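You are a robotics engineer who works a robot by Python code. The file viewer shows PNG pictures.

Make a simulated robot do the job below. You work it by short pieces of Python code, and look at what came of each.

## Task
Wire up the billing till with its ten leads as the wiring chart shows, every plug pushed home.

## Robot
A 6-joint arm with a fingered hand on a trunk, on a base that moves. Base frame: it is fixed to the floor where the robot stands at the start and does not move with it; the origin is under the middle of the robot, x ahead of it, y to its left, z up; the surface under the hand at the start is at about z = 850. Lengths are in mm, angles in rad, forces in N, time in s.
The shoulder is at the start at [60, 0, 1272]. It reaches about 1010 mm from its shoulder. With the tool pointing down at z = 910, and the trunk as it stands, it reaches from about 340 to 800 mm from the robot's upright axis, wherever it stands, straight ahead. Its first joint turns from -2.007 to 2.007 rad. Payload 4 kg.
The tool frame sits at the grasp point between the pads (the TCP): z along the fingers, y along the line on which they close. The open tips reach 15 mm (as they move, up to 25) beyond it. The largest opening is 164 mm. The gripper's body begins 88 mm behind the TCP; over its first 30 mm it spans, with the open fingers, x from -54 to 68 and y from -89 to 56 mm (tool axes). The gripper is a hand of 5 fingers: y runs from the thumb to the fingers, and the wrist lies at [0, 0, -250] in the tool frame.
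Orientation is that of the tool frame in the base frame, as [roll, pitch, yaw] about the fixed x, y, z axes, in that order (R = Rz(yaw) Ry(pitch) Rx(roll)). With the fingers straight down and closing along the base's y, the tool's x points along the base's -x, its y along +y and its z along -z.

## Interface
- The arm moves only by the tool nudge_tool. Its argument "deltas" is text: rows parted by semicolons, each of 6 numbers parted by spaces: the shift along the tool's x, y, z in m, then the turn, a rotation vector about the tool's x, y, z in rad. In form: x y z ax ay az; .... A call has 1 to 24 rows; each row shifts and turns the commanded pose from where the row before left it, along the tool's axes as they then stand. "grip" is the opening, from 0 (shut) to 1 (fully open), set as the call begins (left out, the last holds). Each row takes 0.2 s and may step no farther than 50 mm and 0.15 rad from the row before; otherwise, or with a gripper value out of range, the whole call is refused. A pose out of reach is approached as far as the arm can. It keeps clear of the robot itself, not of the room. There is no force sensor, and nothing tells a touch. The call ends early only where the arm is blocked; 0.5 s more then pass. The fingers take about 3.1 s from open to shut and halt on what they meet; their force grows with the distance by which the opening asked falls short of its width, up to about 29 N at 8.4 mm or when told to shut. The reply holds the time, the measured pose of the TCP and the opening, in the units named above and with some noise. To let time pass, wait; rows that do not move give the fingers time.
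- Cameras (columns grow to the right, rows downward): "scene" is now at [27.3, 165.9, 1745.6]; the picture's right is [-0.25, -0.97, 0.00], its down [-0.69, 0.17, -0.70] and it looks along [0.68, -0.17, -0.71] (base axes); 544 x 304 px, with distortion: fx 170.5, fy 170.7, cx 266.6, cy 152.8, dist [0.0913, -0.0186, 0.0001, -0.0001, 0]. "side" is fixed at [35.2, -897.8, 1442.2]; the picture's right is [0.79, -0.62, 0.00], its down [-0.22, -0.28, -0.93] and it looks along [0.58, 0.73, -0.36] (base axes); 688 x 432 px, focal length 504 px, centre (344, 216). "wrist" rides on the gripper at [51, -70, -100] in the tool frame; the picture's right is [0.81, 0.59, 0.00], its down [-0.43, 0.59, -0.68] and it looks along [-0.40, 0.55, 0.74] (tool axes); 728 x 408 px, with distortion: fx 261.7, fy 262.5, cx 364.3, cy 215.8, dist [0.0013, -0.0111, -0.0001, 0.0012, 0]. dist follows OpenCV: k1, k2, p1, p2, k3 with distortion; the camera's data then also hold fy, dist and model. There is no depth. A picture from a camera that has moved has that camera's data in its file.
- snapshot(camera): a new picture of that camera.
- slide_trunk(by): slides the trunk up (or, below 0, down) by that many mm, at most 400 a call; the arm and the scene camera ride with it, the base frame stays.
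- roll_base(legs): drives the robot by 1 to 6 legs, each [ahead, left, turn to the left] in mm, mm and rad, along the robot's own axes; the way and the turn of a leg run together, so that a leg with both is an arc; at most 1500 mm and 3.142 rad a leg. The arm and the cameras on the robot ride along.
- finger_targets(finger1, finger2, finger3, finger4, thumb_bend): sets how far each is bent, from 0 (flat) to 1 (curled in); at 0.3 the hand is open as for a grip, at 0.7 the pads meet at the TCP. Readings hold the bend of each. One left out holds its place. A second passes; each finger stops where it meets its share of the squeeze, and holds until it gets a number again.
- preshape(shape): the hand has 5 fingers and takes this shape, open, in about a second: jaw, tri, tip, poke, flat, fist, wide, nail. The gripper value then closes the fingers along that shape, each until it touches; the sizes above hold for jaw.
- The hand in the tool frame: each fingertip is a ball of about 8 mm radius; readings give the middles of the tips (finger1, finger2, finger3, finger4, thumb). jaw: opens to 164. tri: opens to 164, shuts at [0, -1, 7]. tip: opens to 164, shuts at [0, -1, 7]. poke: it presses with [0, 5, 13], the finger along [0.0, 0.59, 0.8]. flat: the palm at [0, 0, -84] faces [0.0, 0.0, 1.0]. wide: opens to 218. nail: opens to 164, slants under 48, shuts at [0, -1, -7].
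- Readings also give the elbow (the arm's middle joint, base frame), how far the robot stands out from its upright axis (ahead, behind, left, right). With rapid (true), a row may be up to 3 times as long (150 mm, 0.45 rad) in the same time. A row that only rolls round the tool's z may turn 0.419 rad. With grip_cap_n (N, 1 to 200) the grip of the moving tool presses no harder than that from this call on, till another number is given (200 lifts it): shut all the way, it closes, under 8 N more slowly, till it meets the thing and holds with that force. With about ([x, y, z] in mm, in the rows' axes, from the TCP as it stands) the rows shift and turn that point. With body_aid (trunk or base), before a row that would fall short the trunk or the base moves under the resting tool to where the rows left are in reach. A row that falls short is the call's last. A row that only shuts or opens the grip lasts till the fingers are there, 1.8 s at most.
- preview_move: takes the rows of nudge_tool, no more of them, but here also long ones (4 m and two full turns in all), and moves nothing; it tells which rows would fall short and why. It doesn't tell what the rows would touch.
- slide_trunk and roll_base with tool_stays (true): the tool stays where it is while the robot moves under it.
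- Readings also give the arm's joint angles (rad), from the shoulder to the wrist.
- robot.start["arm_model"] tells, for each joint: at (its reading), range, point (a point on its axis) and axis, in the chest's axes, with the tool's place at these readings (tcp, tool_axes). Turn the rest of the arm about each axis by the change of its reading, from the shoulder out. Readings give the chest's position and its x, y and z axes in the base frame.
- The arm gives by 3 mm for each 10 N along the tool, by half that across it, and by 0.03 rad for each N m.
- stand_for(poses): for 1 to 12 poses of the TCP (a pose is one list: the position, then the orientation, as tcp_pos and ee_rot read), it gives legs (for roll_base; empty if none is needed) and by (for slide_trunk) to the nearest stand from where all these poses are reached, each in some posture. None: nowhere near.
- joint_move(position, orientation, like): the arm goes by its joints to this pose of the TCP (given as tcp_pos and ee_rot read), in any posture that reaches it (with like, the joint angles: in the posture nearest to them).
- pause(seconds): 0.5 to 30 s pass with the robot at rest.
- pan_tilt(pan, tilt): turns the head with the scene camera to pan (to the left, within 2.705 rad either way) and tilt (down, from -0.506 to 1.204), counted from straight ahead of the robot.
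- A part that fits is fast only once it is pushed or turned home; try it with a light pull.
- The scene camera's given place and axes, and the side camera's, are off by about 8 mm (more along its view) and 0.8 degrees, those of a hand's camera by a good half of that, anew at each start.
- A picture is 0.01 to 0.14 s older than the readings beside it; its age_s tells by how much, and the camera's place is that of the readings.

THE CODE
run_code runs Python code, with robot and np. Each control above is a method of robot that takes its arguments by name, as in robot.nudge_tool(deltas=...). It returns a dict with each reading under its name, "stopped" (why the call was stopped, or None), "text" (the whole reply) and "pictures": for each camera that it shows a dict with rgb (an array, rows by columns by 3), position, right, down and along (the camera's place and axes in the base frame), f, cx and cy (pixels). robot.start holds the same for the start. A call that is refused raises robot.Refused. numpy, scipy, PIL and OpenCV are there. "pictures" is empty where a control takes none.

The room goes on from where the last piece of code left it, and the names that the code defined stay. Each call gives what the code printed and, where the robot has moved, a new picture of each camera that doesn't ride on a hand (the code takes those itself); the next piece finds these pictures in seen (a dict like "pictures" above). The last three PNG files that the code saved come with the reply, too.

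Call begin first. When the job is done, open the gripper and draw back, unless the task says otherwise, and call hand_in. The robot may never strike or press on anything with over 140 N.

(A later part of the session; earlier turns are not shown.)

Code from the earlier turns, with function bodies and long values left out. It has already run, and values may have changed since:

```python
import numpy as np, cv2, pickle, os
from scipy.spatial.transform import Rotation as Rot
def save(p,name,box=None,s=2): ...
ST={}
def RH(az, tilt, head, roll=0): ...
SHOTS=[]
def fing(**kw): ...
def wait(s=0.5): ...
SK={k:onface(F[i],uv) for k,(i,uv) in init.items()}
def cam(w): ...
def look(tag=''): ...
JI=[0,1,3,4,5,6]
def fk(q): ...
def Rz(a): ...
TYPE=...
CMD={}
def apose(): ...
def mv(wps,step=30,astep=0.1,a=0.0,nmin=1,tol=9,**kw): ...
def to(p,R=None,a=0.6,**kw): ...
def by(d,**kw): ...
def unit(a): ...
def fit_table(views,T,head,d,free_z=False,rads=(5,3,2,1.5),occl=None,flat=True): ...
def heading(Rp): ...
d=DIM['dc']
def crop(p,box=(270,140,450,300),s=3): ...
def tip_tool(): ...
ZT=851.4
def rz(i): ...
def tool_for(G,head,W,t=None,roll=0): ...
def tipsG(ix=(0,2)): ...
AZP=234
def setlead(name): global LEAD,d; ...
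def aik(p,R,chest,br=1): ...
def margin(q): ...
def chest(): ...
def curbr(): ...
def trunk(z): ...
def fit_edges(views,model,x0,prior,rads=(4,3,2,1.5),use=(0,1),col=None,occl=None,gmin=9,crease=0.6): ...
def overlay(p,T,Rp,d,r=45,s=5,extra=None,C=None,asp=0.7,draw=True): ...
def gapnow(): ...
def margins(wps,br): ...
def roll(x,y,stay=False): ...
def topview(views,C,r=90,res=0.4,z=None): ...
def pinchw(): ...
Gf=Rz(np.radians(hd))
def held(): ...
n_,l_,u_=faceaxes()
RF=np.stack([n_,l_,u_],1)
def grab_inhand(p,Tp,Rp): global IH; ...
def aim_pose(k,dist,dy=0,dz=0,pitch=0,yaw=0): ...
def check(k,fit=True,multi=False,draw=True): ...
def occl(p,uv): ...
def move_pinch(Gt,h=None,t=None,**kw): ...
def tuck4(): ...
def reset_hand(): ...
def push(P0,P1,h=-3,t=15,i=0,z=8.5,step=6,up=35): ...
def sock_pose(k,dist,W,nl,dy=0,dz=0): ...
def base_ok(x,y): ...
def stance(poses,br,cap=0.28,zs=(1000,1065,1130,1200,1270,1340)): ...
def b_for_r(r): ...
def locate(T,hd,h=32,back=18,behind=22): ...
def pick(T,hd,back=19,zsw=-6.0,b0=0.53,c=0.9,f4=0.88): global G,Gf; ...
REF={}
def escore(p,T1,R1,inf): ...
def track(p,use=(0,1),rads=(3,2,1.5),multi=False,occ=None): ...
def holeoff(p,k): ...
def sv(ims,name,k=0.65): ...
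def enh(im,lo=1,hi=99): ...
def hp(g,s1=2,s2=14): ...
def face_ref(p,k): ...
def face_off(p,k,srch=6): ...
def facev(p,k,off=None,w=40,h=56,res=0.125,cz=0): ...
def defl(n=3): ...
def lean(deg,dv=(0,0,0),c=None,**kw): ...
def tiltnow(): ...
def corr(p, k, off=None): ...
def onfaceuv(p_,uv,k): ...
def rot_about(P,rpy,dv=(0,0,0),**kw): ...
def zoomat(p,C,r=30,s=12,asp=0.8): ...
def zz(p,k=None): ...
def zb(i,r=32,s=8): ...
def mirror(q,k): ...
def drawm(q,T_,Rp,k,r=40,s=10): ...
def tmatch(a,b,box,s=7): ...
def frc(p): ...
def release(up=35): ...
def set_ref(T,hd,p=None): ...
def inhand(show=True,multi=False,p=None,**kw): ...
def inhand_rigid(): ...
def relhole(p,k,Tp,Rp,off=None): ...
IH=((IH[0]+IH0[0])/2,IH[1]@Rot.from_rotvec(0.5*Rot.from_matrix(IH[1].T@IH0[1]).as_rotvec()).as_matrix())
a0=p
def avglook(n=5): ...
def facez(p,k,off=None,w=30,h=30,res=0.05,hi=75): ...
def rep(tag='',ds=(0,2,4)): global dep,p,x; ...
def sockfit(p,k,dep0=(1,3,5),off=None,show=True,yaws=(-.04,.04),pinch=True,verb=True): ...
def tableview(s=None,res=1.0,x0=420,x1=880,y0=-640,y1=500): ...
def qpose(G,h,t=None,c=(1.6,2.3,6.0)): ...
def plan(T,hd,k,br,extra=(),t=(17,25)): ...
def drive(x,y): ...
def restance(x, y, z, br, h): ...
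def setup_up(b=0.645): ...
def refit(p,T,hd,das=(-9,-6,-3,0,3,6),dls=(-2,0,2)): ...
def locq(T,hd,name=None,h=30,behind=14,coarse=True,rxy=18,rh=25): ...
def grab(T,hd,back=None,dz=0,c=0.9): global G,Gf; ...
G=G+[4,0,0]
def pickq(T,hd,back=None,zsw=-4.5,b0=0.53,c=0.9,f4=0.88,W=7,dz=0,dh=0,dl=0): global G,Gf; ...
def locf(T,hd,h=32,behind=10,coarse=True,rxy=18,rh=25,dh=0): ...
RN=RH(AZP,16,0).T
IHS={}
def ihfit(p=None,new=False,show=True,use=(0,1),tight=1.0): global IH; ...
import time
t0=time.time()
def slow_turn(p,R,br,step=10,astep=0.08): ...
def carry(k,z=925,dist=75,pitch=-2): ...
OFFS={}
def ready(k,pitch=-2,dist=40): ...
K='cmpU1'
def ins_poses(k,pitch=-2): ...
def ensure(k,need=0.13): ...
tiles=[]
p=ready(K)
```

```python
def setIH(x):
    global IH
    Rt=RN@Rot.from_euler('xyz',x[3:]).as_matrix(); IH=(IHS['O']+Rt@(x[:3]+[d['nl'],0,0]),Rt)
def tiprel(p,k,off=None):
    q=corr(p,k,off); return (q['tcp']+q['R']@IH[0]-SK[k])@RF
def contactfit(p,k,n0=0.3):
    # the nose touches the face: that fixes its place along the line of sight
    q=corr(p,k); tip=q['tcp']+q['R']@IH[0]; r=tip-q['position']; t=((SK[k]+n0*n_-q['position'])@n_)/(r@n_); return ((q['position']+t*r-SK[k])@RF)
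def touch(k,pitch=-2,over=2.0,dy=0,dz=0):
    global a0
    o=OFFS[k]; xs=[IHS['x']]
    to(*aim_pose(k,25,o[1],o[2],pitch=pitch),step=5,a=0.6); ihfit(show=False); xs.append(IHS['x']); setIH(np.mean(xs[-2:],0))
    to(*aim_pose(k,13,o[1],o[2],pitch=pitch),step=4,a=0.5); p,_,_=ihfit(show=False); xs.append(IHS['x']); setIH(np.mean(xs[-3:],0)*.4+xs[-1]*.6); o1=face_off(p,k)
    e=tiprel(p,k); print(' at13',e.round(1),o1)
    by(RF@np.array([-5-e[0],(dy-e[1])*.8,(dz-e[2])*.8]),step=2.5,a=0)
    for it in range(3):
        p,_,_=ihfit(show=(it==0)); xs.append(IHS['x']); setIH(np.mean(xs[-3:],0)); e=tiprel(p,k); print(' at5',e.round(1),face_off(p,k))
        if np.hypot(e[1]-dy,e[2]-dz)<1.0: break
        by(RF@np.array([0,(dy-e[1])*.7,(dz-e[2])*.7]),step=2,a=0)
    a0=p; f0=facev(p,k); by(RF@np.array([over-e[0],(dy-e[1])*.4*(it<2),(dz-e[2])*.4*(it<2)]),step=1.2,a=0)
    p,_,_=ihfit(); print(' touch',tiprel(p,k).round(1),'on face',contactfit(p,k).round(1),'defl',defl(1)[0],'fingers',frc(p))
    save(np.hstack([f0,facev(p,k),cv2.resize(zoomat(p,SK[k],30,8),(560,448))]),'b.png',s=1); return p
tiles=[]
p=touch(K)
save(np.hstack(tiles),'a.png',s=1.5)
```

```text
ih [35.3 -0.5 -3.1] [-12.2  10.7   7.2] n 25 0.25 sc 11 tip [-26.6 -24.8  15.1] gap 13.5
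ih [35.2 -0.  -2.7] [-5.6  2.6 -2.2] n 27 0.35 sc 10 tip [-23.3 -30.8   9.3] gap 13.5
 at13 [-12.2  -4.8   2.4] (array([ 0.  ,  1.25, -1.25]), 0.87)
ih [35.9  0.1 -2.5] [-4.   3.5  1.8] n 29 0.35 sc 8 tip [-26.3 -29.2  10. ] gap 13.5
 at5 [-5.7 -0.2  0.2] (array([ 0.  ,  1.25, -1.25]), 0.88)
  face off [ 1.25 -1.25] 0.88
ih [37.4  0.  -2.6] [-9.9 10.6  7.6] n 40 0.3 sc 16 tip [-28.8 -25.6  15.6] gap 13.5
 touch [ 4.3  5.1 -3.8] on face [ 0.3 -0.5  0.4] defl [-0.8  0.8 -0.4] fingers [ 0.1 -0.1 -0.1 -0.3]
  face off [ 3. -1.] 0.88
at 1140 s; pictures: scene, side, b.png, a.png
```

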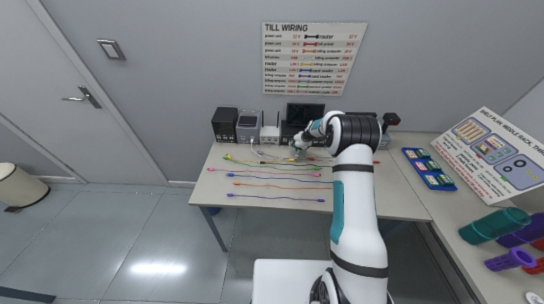

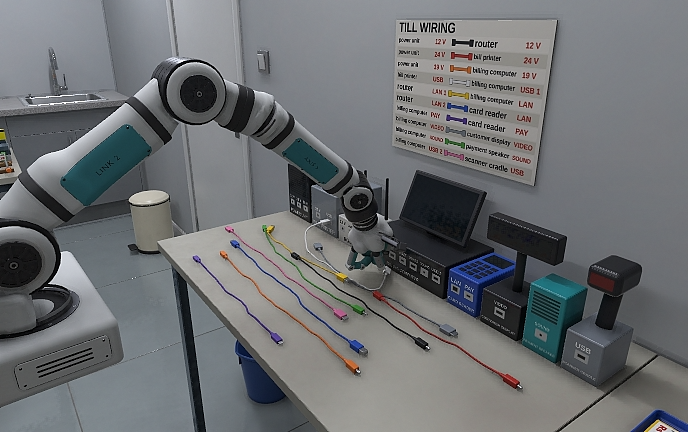

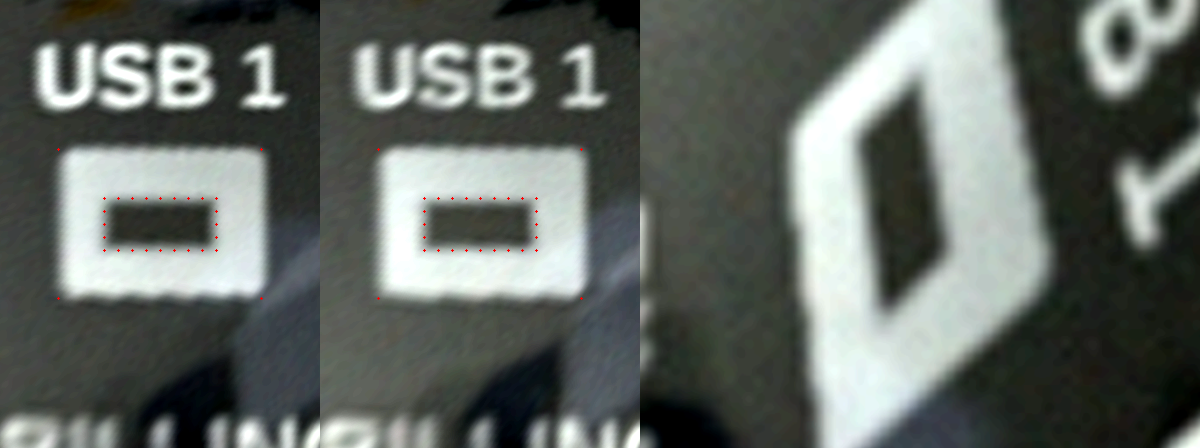

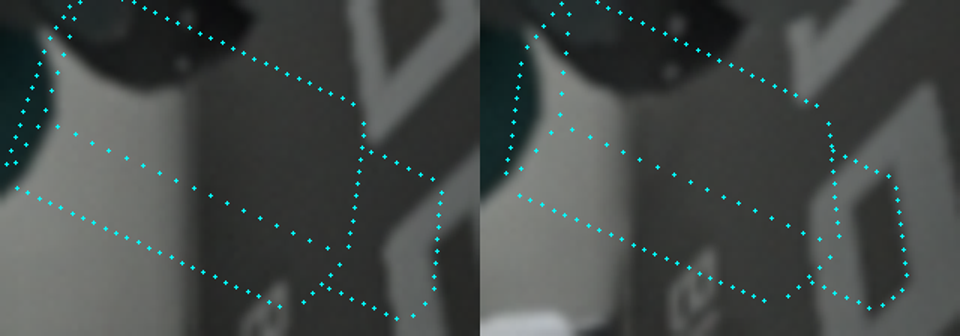

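```python
DROPS=['white L x3 (earlier)','white R from 45 mm']
by(-50*n_+50*u_,step=12,a=0.5); reset_hand()
to(*tool_for([720,-130,930],-20,7),step=15,a=0.7); p=look()
save(topview([p],[760,-110],r=100),'b.png',s=1.3); save(p['rgb'],'c.png',s=1.5)
```

```text
at 1150 s; pictures: scene, side, b.png, c.png
```

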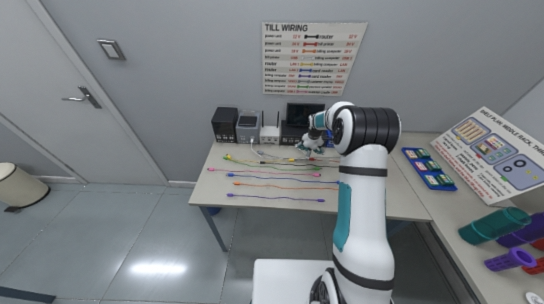

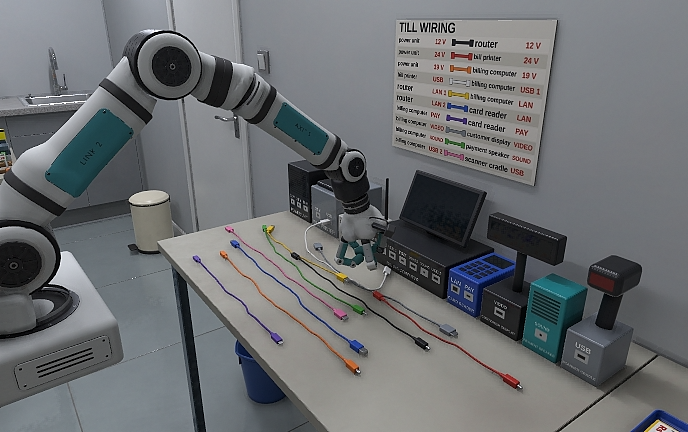

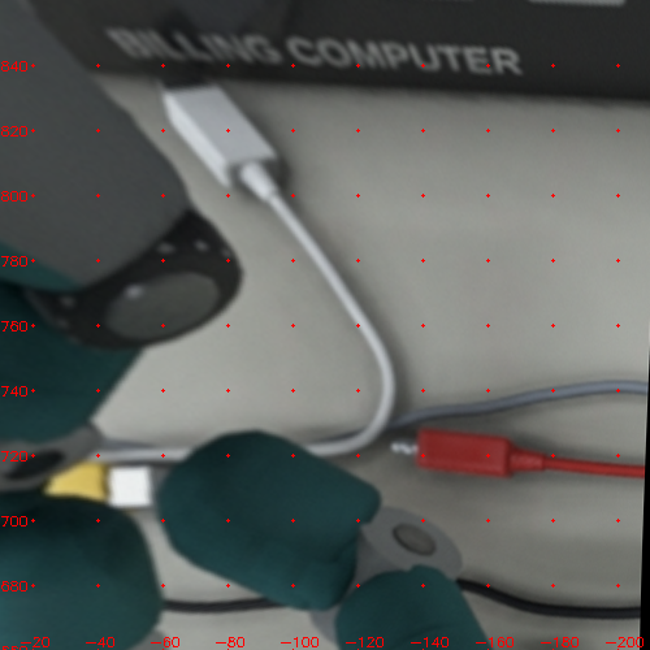

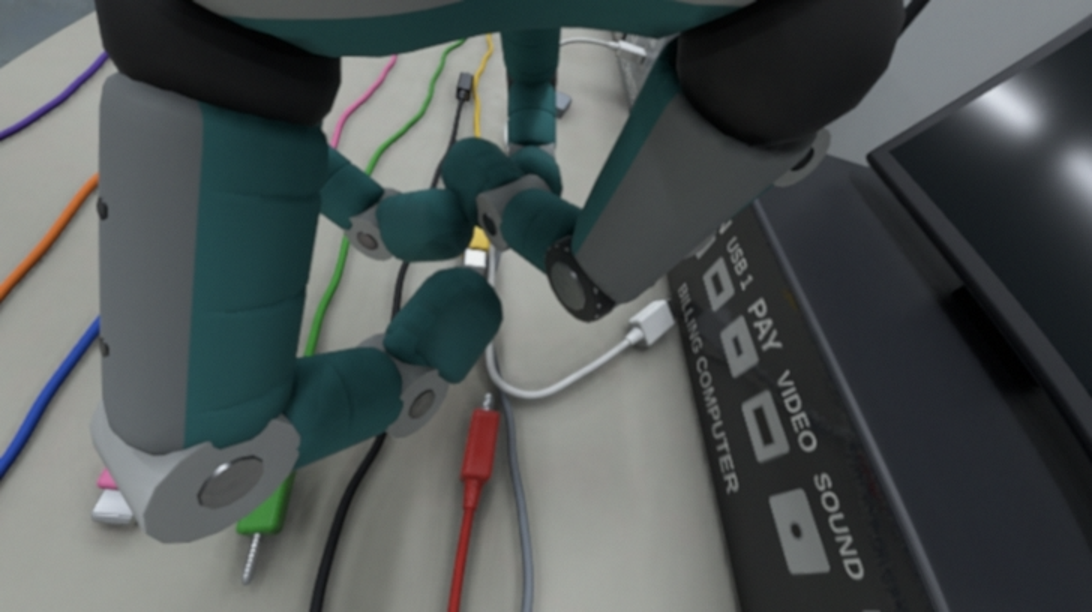

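```python
def grabat(Gxy,hd,dz=0.7,c=0.725,b=0.672):
    global G,Gf
    G=np.r_[Gxy[:2],ZT+8+dz]; Gf=Rz(np.radians(hd)); cc=np.array([1.6,2.3,7.7])
    to(*qpose(G+[0,0,22],hd,16,cc),a=0.7,step=12); to(*qpose(G+[0,0,5],hd,16,cc),a=0.5,step=5); to(*qpose(G,hd,16,cc),a=0,step=3)
    o=tipsG(); fing(finger1=c,finger3=c); print(' open',o,' shut',tipsG(),rz(0),rz(2),round(gapnow(),1),defl(1)[0])
setup_up(0.66)
print(margins([qpose([772,-113,860],h_,16) for h_ in (33,20,10,0)],1))
grabat([774,-112.5],15)
by([0,0,10],step=3,a=0); p=look(); ims=[crop(p,box=(250,140,500,330),s=3)]
by([-25,-8,4],step=5,a=0); p=look(); ims.append(crop(p,box=(250,140,500,330),s=3)); print(gapnow())
save(np.hstack(ims),'a.png',s=1)
```

```text
tips (15.6, 0.5, 5.7) (16.6, 0.8, 6.8) f4 (-15.9, 0.4, -20.9) 30.8
[-0.39, -0.1, 0.14, 0.4]
 open [[-5.0, -14.7, 1.5], [-3.9, 16.0, 0.7]]  shut [[-1.8, -8.8, 2.2], [-1.7, 7.7, 1.8]] (8.9, -0.8, 5.9) (8.1, 0.6, 6.4) 16.5 [-2.  -0.7  0.3]
15.563097378092834
at 1163 s; pictures: scene, side, a.png
```

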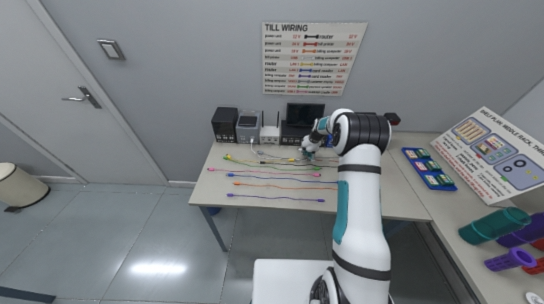

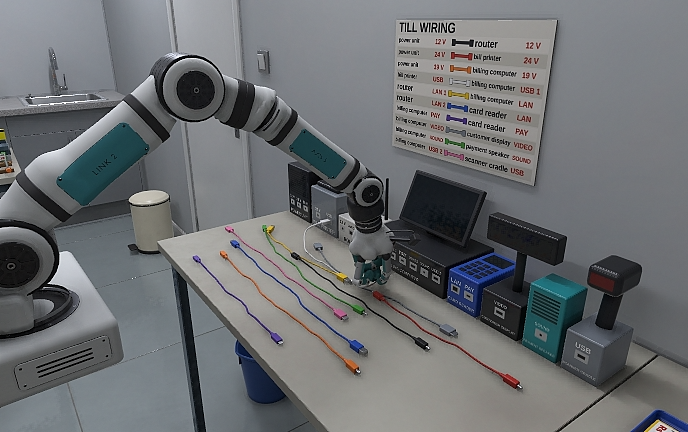

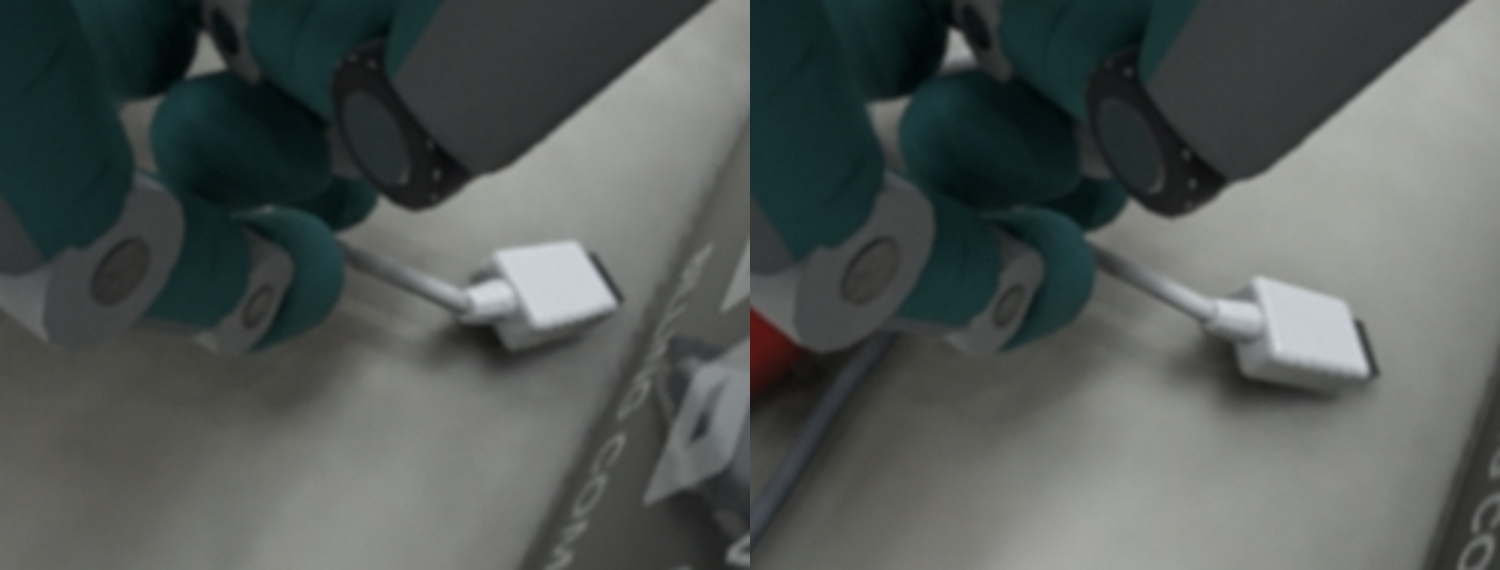

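```python
by([-40,8,2],step=5,a=0); p=look(); ims=[crop(p,box=(250,140,500,330),s=3)]; print(gapnow(),pinchw())
by([0,0,-10],step=4,a=0); fing(finger1=0.66,finger3=0.66); by([0,0,50],step=8,a=0.6)
to(*qpose([715,-105,915],0,16),step=10,a=0.6); p=look()
save(topview([p],[740,-100],r=100),'b.png',s=1.3); save(p['rgb'],'c.png',s=1.5)
```

```text
15.563097378092834 [ 708.399 -111.766  877.533]
at 1170 s; pictures: scene, side, b.png, c.png
```

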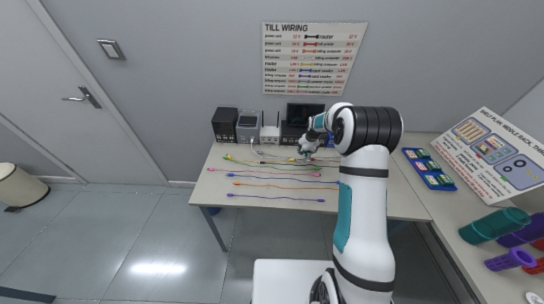

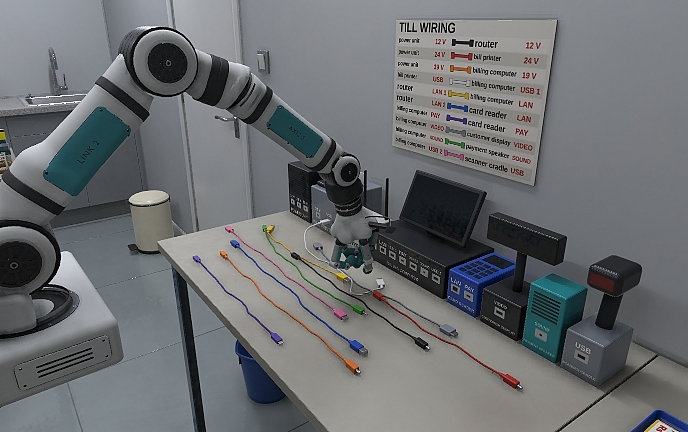

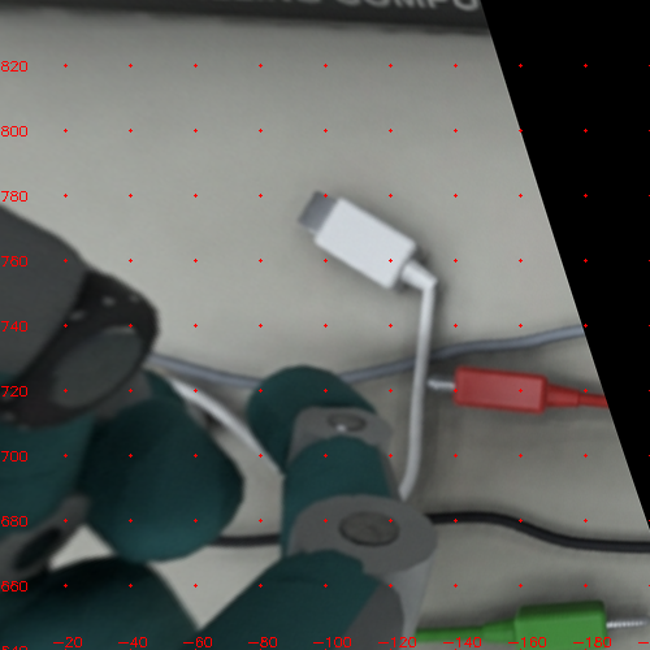

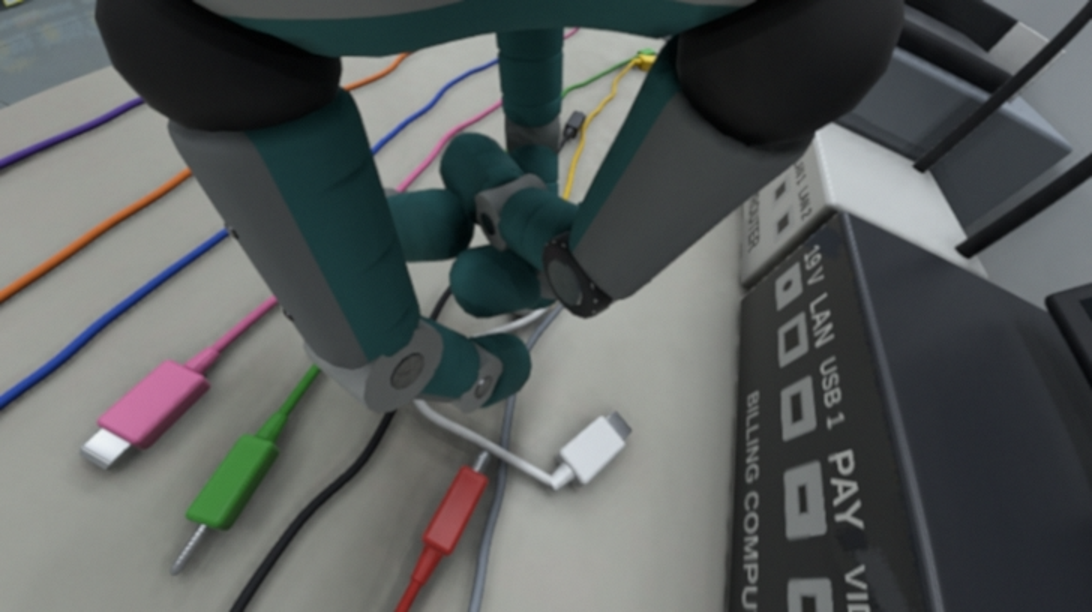

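```python
def pushq(P0,P1,h=-3,z=10.0,step=5,up=35,t=16):
    P1=np.atleast_2d(np.array(P1,float)); tt=tip_tool(); c=(tt[0]+tt[2])/2
    to(*qpose([P0[0],P0[1],ZT+35],h,t,c),step=15,a=0.7); to(*qpose([P0[0],P0[1],ZT+z],h,t,c),step=6,a=0)
    mv([qpose([q[0],q[1],ZT+z],h,t,c) for q in P1],step=step)
    dv=np.r_[(P1[-2] if len(P1)>1 else np.array(P0))-P1[-1],0]; by(dv/np.linalg.norm(dv)*5); by([0,0,up],a=0.5,step=10)
fing(finger1=0.71,finger3=0.71); print(rz(0),rz(2))
pushq((772,-68),[(776,-95),(778,-113)])
fing(finger1=0.672,finger3=0.672)
to(*qpose([735,-130,895],0,16),step=10,a=0.6); p=look()
save(topview([p],[760,-120],r=70),'b.png',s=1.5)
```

```text
(6.9, 0.2, 6.5) (7.8, 0.0, 6.1)
at 1181 s; pictures: scene, side, b.png
```

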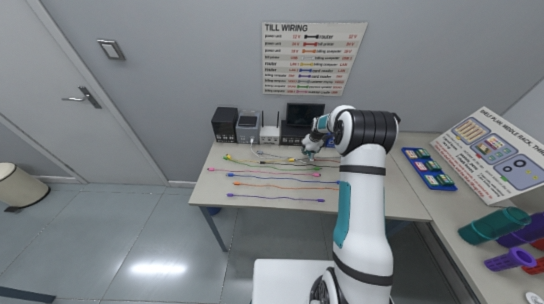

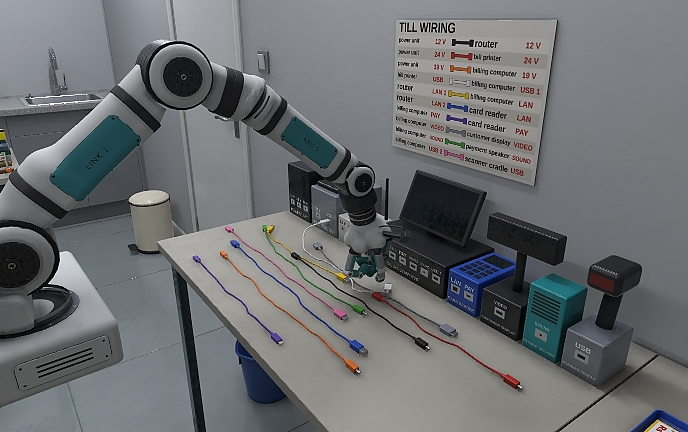

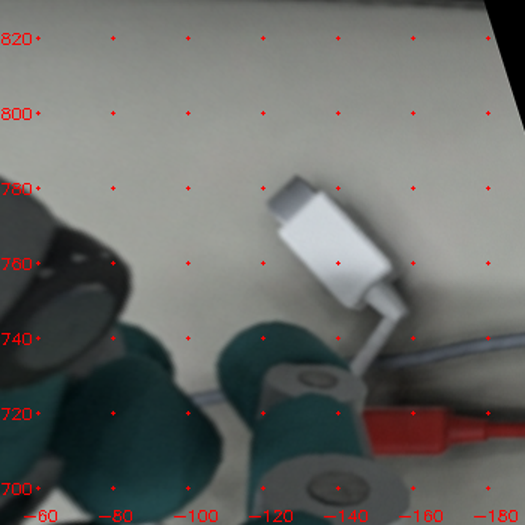

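```python
fing(finger1=0.71,finger3=0.71)
Cc=np.array([749,-155.]); arc=[Cc+42*unit(a)[:2] for a in (82,60,45,32,20)]
pushq(arc[0],arc[1:])
fing(finger1=0.672,finger3=0.672)
to(*qpose([730,-158,895],0,16),step=10,a=0.6); p=look()
save(topview([p],[760,-150],r=70),'b.png',s=1.5)
```

```text
at 1191 s; pictures: scene, side, b.png
```

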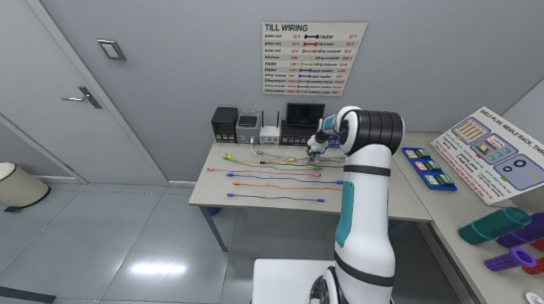

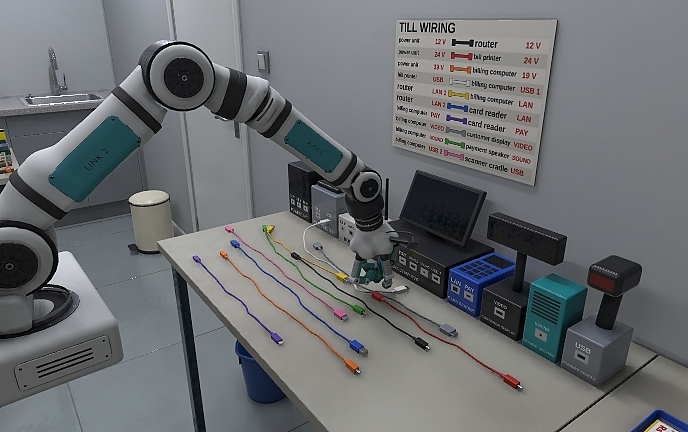

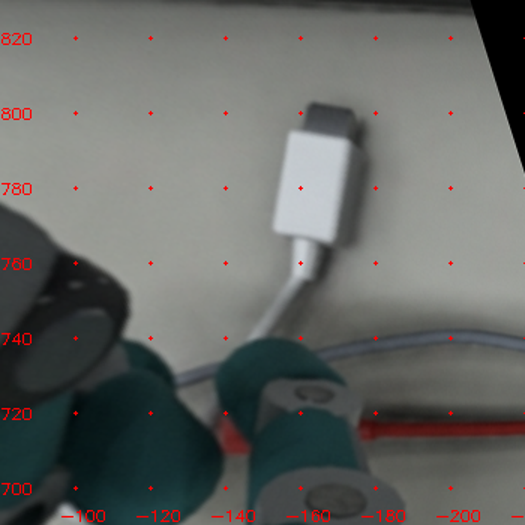

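```python
def ihfit(p=None,new=False,show=True,use=(0,1),tight=1.0,pr=None):
    global IH
    p=look() if p is None else p
    if new or pr is not None:
        tt=p['tips']; IHS['O']=(tt[0]+tt[2])/2; v=(tt[2]-tt[0])@RN
        IHS['pr']=np.array([d['L']+8.7,0,-2.7,0.7*np.arctan2(v[2],v[1]),0,-0.5*np.arctan2(v[0],v[1])]) if pr is None else np.array(pr,float); IHS['x']=IHS['pr'].copy()
    O=IHS['O']; pr=IHS['pr']; sig=np.array([2.0,0.8,0.8,.09,.1,.12])*tight
    def model(x,p_):
        Rt=RN@Rot.from_euler('xyz',x[3:]).as_matrix(); return p_['tcp']+p_['R']@(O+Rt@x[:3]),p_['R']@Rt,d
    x0=IHS['x']
    def run(starts):
        best=None
        for s0 in starts:
            x,inf=fit_edges([p],model,s0,lambda x:(x-pr)/sig,rads=(3,2,1.5),occl=occl,use=use); sc=escore(p,*model(x,p)[:2],inf)-0.5*(((x-pr)/sig)**2).sum()
            if best is None or sc>best[0]: best=(sc,x,inf)
        return best
    best=run([x0]+[x0+[0,0,0,0,b,c] for b,c in ((.06,0),(-.06,0),(0,.06),(0,-.06))])
    if new or best[0]<0.75*IHS.get('sc',60):
        b2=run([x0+[a,0,0,0,b,c] for a in (-2,2) for b in (-.12,0,.12,.24) for c in (-.16,-.06,.06,.16)]); best=max(best,b2,key=lambda b:b[0])
    sc,x,inf=best; IHS['x']=x; IHS['n']=inf['n']; IHS['last']=sc; Tp,Rp,_=model(x,p); grab_inhand(p,Tp,Rp); REF['x']=x.copy()
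    print('ih',x[:3].round(1),np.degrees(x[3:]).round(1),'n',inf['n'],round(inf['rms'],2),'sc',round(sc),'tip',IH[0].round(1),'gap',round(float(np.linalg.norm(p['tips'][0]-p['tips'][2])),1))
    if show: tiles.append(overlay(p,Tp,Rp,d,r=40,s=4,C=Tp-8*Rp[:,0]))
    return p,Tp,Rp
def ih_from_table(T,hd):
    p=look(); T1,h1=refit(p,T,hd,das=(-2,0,2,4)); R1=Rz(np.radians(h1)); tt=p['tips']; O=p['tcp']+p['R']@((tt[0]+tt[2])/2)
    x=np.r_[(T1-O)@R1,Rot.from_matrix(RN.T@p['R'].T@R1).as_euler('xyz')]; print('  on table',x[:3].round(1),np.degrees(x[3:]).round(1)); IHS['sc']=0
    ihfit(p,pr=x,show=False,tight=0.5); IHS['sc']=IHS['last']; return T1,h1
tiles=[]
T,hd,p=locq(np.array([794,-167.]),-10,h=22,behind=10)
grab(T,hd,back=d['L']+7,dz=0.7,c=0.725); T1,h1=ih_from_table(T,hd)
by([0,0,12],step=3,a=0); ihfit()
P0=pinchw(); move_pinch(P0+[-15,0,3],-70,t=16,step=8,astep=0.08,a=0.5); ihfit()
move_pinch(P0,hd,t=16,step=8,astep=0.08,a=0.5); ihfit()
save(np.vstack([np.hstack(tiles[:3]),np.hstack(tiles[3:]+[tiles[0]*0])]),'a.png',s=1.5)
```

```text
fit [ 793.3 -166.7  856.3] -9.8 132 0.3
 open [[-2.6, -12.1, 0.3], [-2.0, 13.8, -0.4]] [-0.6  0.8 -0.2]
 shut [[-1.0, -9.0, 0.4], [-0.4, 5.3, 3.4]] (10.3, -0.7, 6.5) (4.4, 0.3, 3.9) 14.6 [-0.9  1.2 -0.4]
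fit [ 794.6 -169.2  856.3] -12.2 147 0.25
  on table [35.9  1.1 -5.7] [-0.3  0.2 -2.3]
ih [35.6  0.9 -5.6] [ 1.5 -0.8 -3.1] n 145 0.23 sc 83 tip [-19.7 -34.2  22.2] gap 14.6
ih [38.8  1.4 -5.6] [  0.8   4.1 -14.3] n 58 0.28 sc 35 tip [-12.8 -39.7  26.4] gap 12.9
ih [36.6 -0.4 -6.3] [ -3.7   0.2 -13.3] n 45 0.2 sc 13 tip [-11.3 -39.3  23.4] gap 12.9
ih [38.1 -0.9 -5.5] [ -3.9   2.5 -19.9] n 137 0.32 sc 63 tip [ -6.1 -42.1  24.3] gap 12.9
at 1203 s; pictures: scene, side, a.png
```

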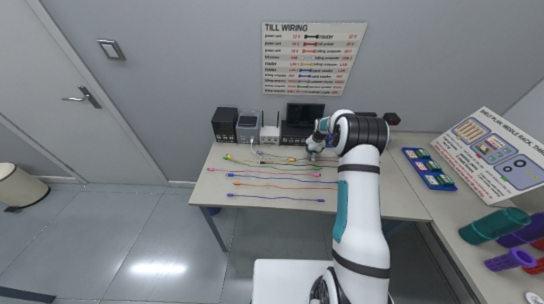

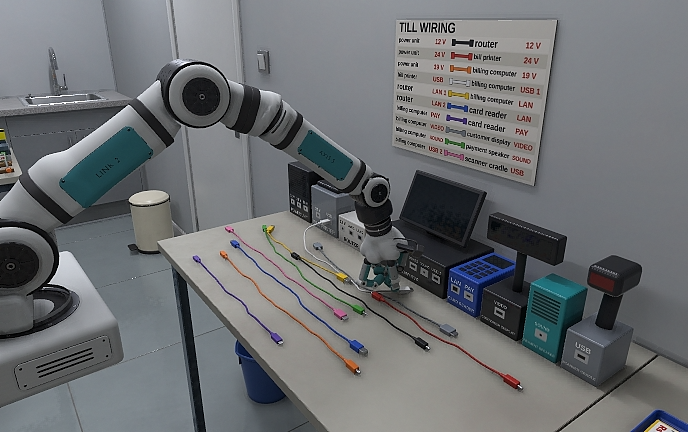

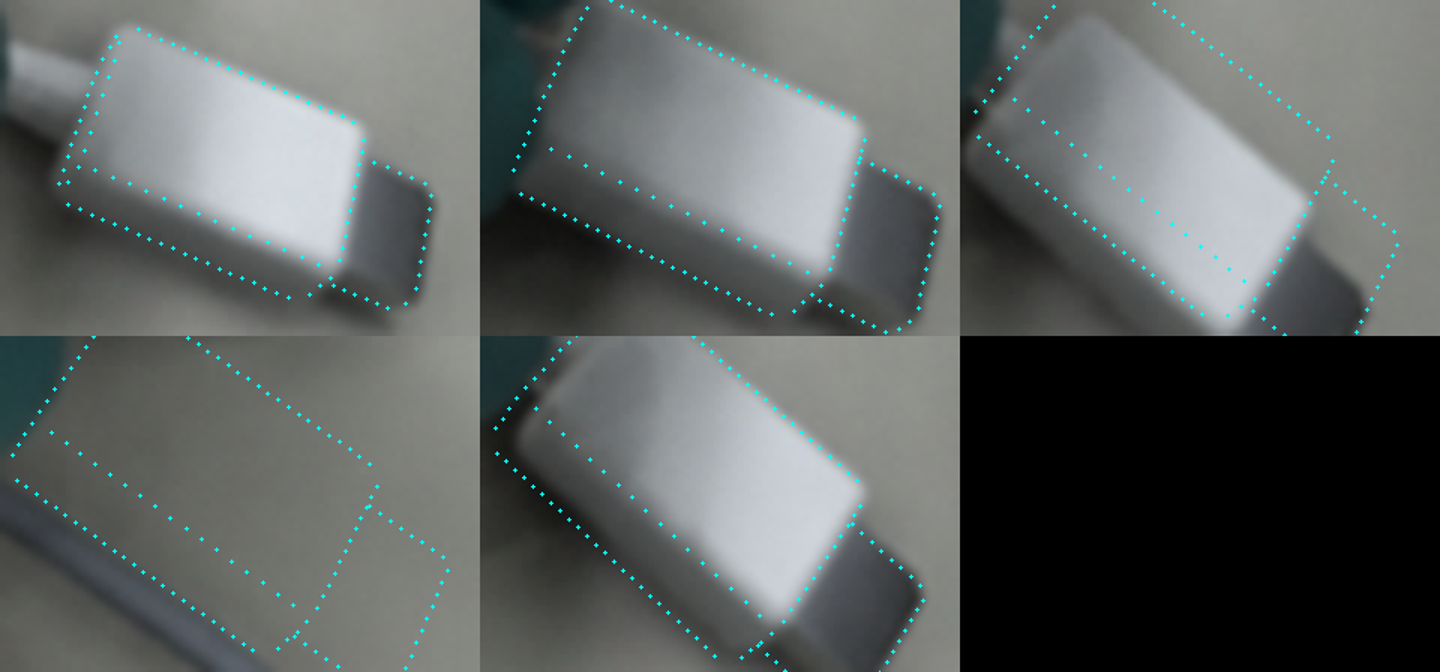

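```python
def zbias(views,T,hd):
    T1,R1,inf=fit_table(views,T,hd,d,free_z=True,rads=(2.5,2,1.5),occl=occl); return T1,heading(R1),T1[2]-ZT-d['H']/2,inf
def pickq(T,hd,back=None,zsw=-4.5,b0=0.53,c=0.9,f4=0.88,W=7,dz=0,dh=0,dl=0,pl=None):
    global G,Gf
    back=d['L']+5.5 if back is None else back
    G=T-back*unit(hd)+dl*unit(hd+90); G[2]=ZT+8+dz; Gf=Rz(np.radians(hd)); k4={} if f4 is None else dict(finger4=f4); h=hd+dh
    to(*tool_for(G+[0,0,16],h,W),a=0.6,step=15); to(*tool_for(G+[0,0,5],h,W),a=0.5,step=6); to(*tool_for(G,h,W),a=0); ez=apose()[0][2]-CMD['p'][2]
    if abs(ez)>0.8: by([0,0,-ez*0.8]); ez=apose()[0][2]-tool_for(G,h,W)[0][2]
    p2=look(); zb=[round(zbias(v,T,hd)[2],1) for v in ([pl],[p2],[pl,p2])] if pl is not None else None
    fing(finger1=b0,finger3=b0,**k4); z1=(rz(0)[2]+rz(2)[2])/2
    wait(float(np.clip((zsw-z1)/15,0.5,1.2)))
    s1=tipsG(); fing(finger1=c,finger3=c,**k4); print(' ez',round(ez,1),'zb',zb,'z1',round(z1,1),'start',s1); print(' shut',tipsG(),rz(0),rz(2),'f4',rz(3)[0],'gap',round(gapnow(),1),'ez',round(apose()[0][2]-CMD['p'][2],1))
tiles=[]
by([0,0,25],step=8,a=0.5); reset_hand()
T,hd,p=locf(np.array([794,-172.]),-18)
pickq(T,hd,dz=-1.5,pl=p); T1,h1=ih_from_table(T,hd)
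by([0,0,10],step=3,a=0); ihfit()
save(np.hstack(tiles),'a.png',s=1.5)
```

```text
fit [ 796.4 -178.1  856.2] -29.3 136 0.25
 ez -0.3 zb [np.float64(2.7), np.float64(2.3), np.float64(3.5)] z1 -16.6 start [[-1.4, -20.4, 1.2], [-0.3, 26.9, 1.9]]
 shut [[2.3, -17.6, 1.2], [2.4, 25.8, 0.4]] (22.2, -1.5, -6.3) (22.5, 1.2, -6.1) f4 -9.1 gap 43.3 ez 4.1
fit [ 798.4 -176.   856.1] -26.7 55 0.15
  on table [30.3 -2.7 -2.6] [ 0.5 -1.8  3.2]
ih [30.4 -2.7 -2.6] [ 1.  -1.2  3.6] n 59 0.15 sc 25 tip [-18.5 -25.5   6.3] gap 43.3
ih [29.6 -2.5 -2.7] [10.3  3.1  5.8] n 63 0.2 sc 22 tip [-18.9 -22.7   9.2] gap 36.5
at 1220 s; pictures: scene, side, a.png
```

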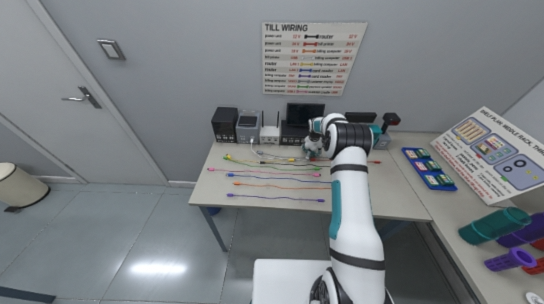

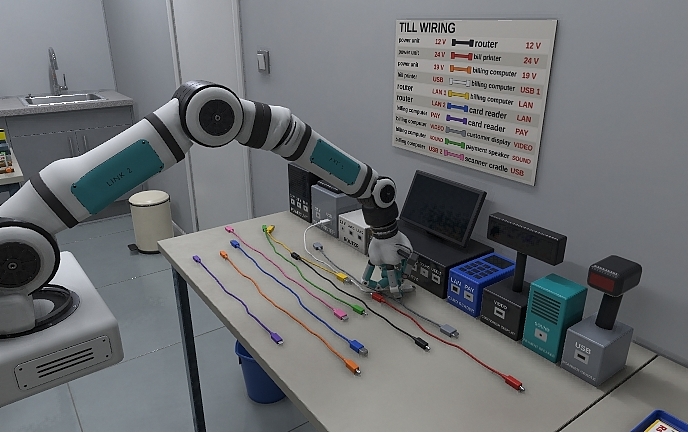

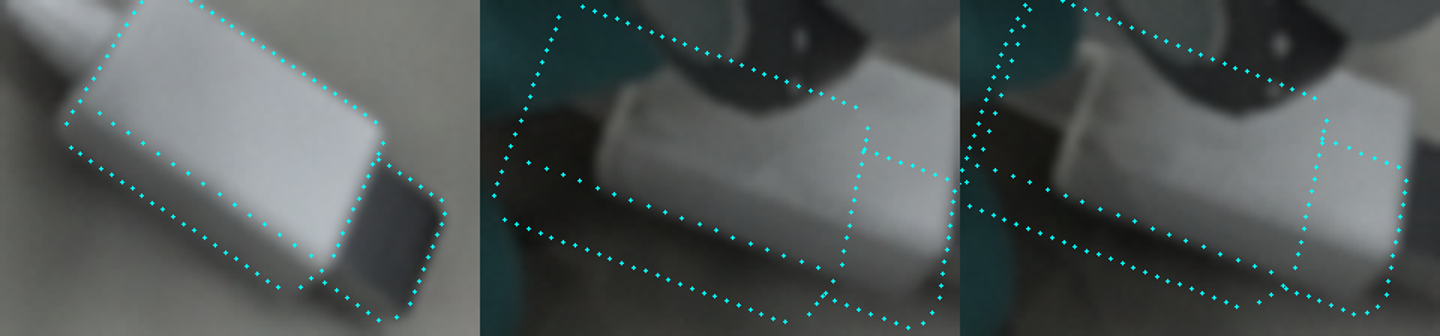

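```python
by([0,0,25],step=8,a=0.5); reset_hand()
def near(P,zr):
    return [i for i,s in enumerate(SHOTS) if np.hypot(*(s['tcp'][:2]-P))<45 and zr[0]<s['tcp'][2]<zr[1]]
for nm,T_,h_,P in (('L1',[787.8,231.4,856.2],15.8,[752,220]),('L2',[789.1,230.5,856.2],14.4,[752,220]),('R1',[755.4,-259.3,856.2],-85.2,[752,-210]),('R2',[762.4,-262.6,856.2],-80.1,[755,-220]),('R3',[793.3,-166.7,856.2],-9.8,[748,-160])):
    for i in near(np.array(P),(872,915)):
        q=cam(SHOTS[i]); T1,R1,inf=fit_table([q],np.array(T_),h_,d,occl=occl,rads=(3,2,1.5))
        if inf['n']>115 and np.linalg.norm(T1[:2]-T_[:2])<1: a=zbias([q],T1,heading(R1)); print(nm,i,q['tcp'].round(0),'zb',round(a[2],1),a[3]['n'],round(a[3]['rms'],2),round(inf['rms'],2))
```

```text
Traceback (most recent call last):
  File "code159", line 2, in <module>
    by([0,0,25],step=8,a=0.5); reset_hand()
                               ~~~~~~~~~~^^
  File "code74", line 3, in reset_hand
    fing(finger1=0.5,finger3=0.5); fing(finger4=0.6); settle(); setpoke()
                                                                ~~~~~~~^^
  File "code61", line 5, in setpoke
    assert all(abs(rz(i)[0]-27.5)<4 and abs(rz(i)[2]+31.5)<4 for i in range(4)) and rz(4)[2]<-35,[rz(i) for i in range(5)]
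           ^^^^^^^^^^^^^^^^^^^^^^^^^^^^^^^^^^^^^^^^^^^^^^^^^^^^^^^^^^^^^^^^^^^^^^^^^^^^^^^^^^^^^
AssertionError: [(27.9, -0.6, -32.0), (26.2, 0.4, -31.7), (26.9, -0.2, -31.9), (26.5, 0.1, -35.6), (-28.9, -0.3, -39.9)]
at 1228 s; pictures: scene, side
```

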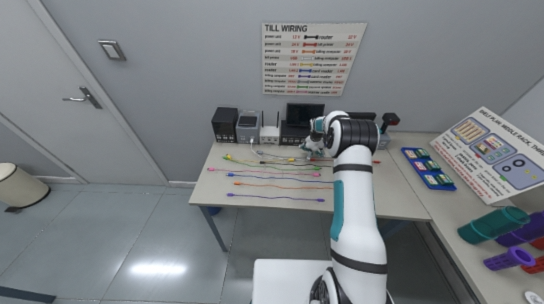

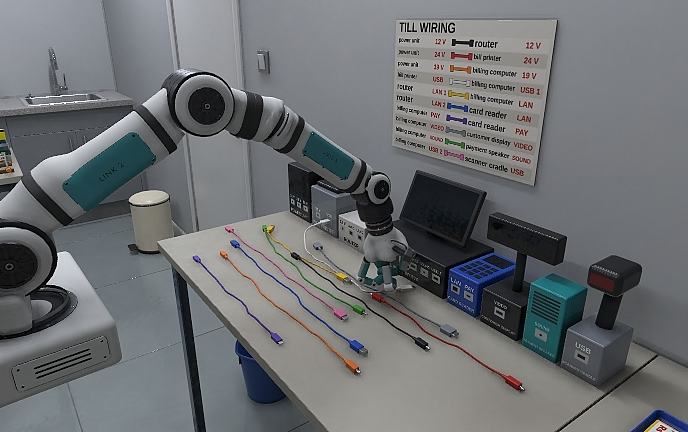

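```python
by([-35,0,10],step=8,a=0.5); wait(.5); print([rz(i) for i in range(5)])
def near(P,zr):
    return [i for i,s in enumerate(SHOTS) if np.hypot(*(s['tcp'][:2]-P))<45 and zr[0]<s['tcp'][2]<zr[1]]
for nm,T_,h_,P in (('L1',[787.8,231.4,856.2],15.8,[752,220]),('L2',[789.1,230.5,856.2],14.4,[752,220]),('R1',[755.4,-259.3,856.2],-85.2,[752,-210]),('R2',[762.4,-262.6,856.2],-80.1,[755,-220]),('R3',[793.3,-166.7,856.2],-9.8,[748,-160])):
    for i in near(np.array(P),(872,915)):
        q=cam(SHOTS[i]); T1,R1,inf=fit_table([q],np.array(T_),h_,d,occl=occl,rads=(3,2,1.5))
        if inf['n']>115 and np.linalg.norm(T1[:2]-T_[:2])<1: a=zbias([q],T1,heading(R1)); print(nm,i,q['tcp'].round(0),'zb',round(a[2],1),a[3]['n'],round(a[3]['rms'],2),round(inf['rms'],2))
p=look(); save(topview([p],[760,-170],r=70),'b.png',s=1.5)
```

```text
[(27.9, -0.6, -32.0), (26.2, 0.4, -31.7), (26.9, -0.2, -31.9), (41.8, 1.0, -32.0), (-28.9, -0.3, -39.9)]
L1 211 [766. 218. 899.] zb 3.2 125 0.27 0.3
L1 212 [754. 222. 887.] zb 3.1 128 0.33 0.35
L2 220 [757. 222. 890.] zb 3.6 126 0.32 0.35
R1 280 [ 759. -207.  908.] zb 1.7 136 0.3 0.29
R2 290 [ 756. -229.  899.] zb 1.7 127 0.33 0.32
R2 291 [ 760. -225.  890.] zb 2.3 142 0.37 0.34
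R3 308 [ 731. -157.  899.] zb 2.5 123 0.23 0.27
R3 309 [ 751. -161.  889.] zb 3.5 132 0.24 0.26
at 1230 s; pictures: scene, side, b.png
```

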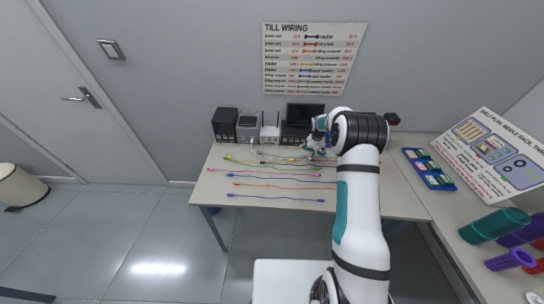

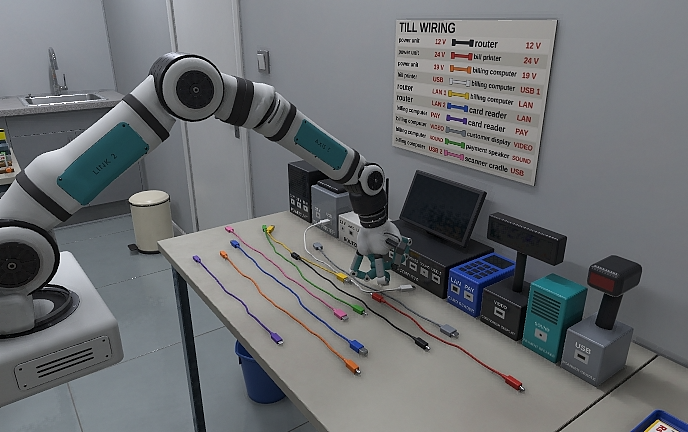

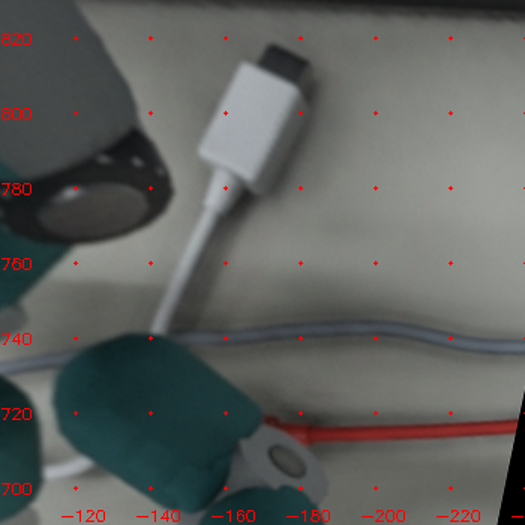

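```python
def ready_hand():
    reset_hand(); tuck4(); assert all(abs(rz(i)[0]-27.5)<4 and abs(rz(i)[2]+31.5)<4 for i in (0,2)) and rz(3)[0]<-9,[rz(i) for i in range(5)]
def pickq(T,hd,pl,back=None,zsw=-4.5,b0=0.53,c=0.9,W=7,dz=0,dh=0,dl=0):
    global G,Gf,ZB
    back=d['L']+5.5 if back is None else back
    G=T-back*unit(hd)+dl*unit(hd+90); G[2]=ZT+8; Gf=Rz(np.radians(hd)); h=hd+dh
    to(*tool_for(G+[0,0,16],h,W),a=0.6,step=15); p1=look(); to(*tool_for(G+[0,0,5],h,W),a=0.5,step=6); p2=look()
    zb=[zbias(v,T,hd)[2] for v in ([pl],[p1],[p2])]; ZB=float(np.median(zb)); G[2]+=-0.6+dz+float(np.clip(0.7*(ZB-ZB0.get(TYPE[LEAD],ZB)),-1.5,1.5))
    P,R=tool_for(G,h,W); to(P,R,a=0,step=3); ez=apose()[0][2]-P[2]
    if abs(ez)>0.6: by([0,0,-ez*0.8]); ez=apose()[0][2]-P[2]
    fing(finger1=b0,finger3=b0); z1=(rz(0)[2]+rz(2)[2])/2
    wait(float(np.clip((zsw-z1)/15,0.5,1.2)))
    s1=tipsG(); fing(finger1=c,finger3=c); print(' Gz',round(G[2]-ZT,1),'ez',round(ez,1),'zb',np.round(zb,1),'z1',round(z1,1),'start',s1); print(' shut',tipsG(),rz(0),rz(2),'f4',rz(3)[0],'gap',round(gapnow(),1),'ez',round(apose()[0][2]-P[2],1))
ZB0={'usb':3.3}
tiles=[]
ready_hand()
T,hd,p=locf(np.array([808,-173.]),-27)
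pickq(T,hd,p); T1,h1=ih_from_table(T,hd)
by([0,0,10],step=3,a=0); ihfit()
save(np.hstack(tiles),'a.png',s=1.5)
```

```text
f4 (-14.0, 0.2, -19.6) [0.75, 0.76, 0.75, 0.86, 1.0]
fit [ 808.  -175.9  856.3] -26.3 131 0.28
 Gz 7.2 ez -0.3 zb [3.  3.4 0.4] z1 -19.9 start [[-4.7, -24.2, 1.4], [-4.8, 28.2, 1.1]]
 shut [[0.4, -7.0, 1.0], [-0.3, 9.8, 1.0]] (9.7, -0.2, -5.6) (8.2, -1.0, -5.8) f4 -15.1 gap 16.8 ez 0.3
fit [ 813.3 -173.9  856.2] -23.1 123 0.32
  on table [35.9  0.7 -3.4] [0.  0.1 3.2]
ih [36.   0.4 -3.6] [5.4 0.2 3.7] n 128 0.23 sc 73 tip [-24.7 -29.6  10.1] gap 16.8
ih [35.5  0.3 -3.1] [-0.4  1.   2.5] n 115 0.2 sc 77 tip [-23.3 -30.   10.2] gap 16.8
at 1250 s; pictures: scene, side, a.png
```

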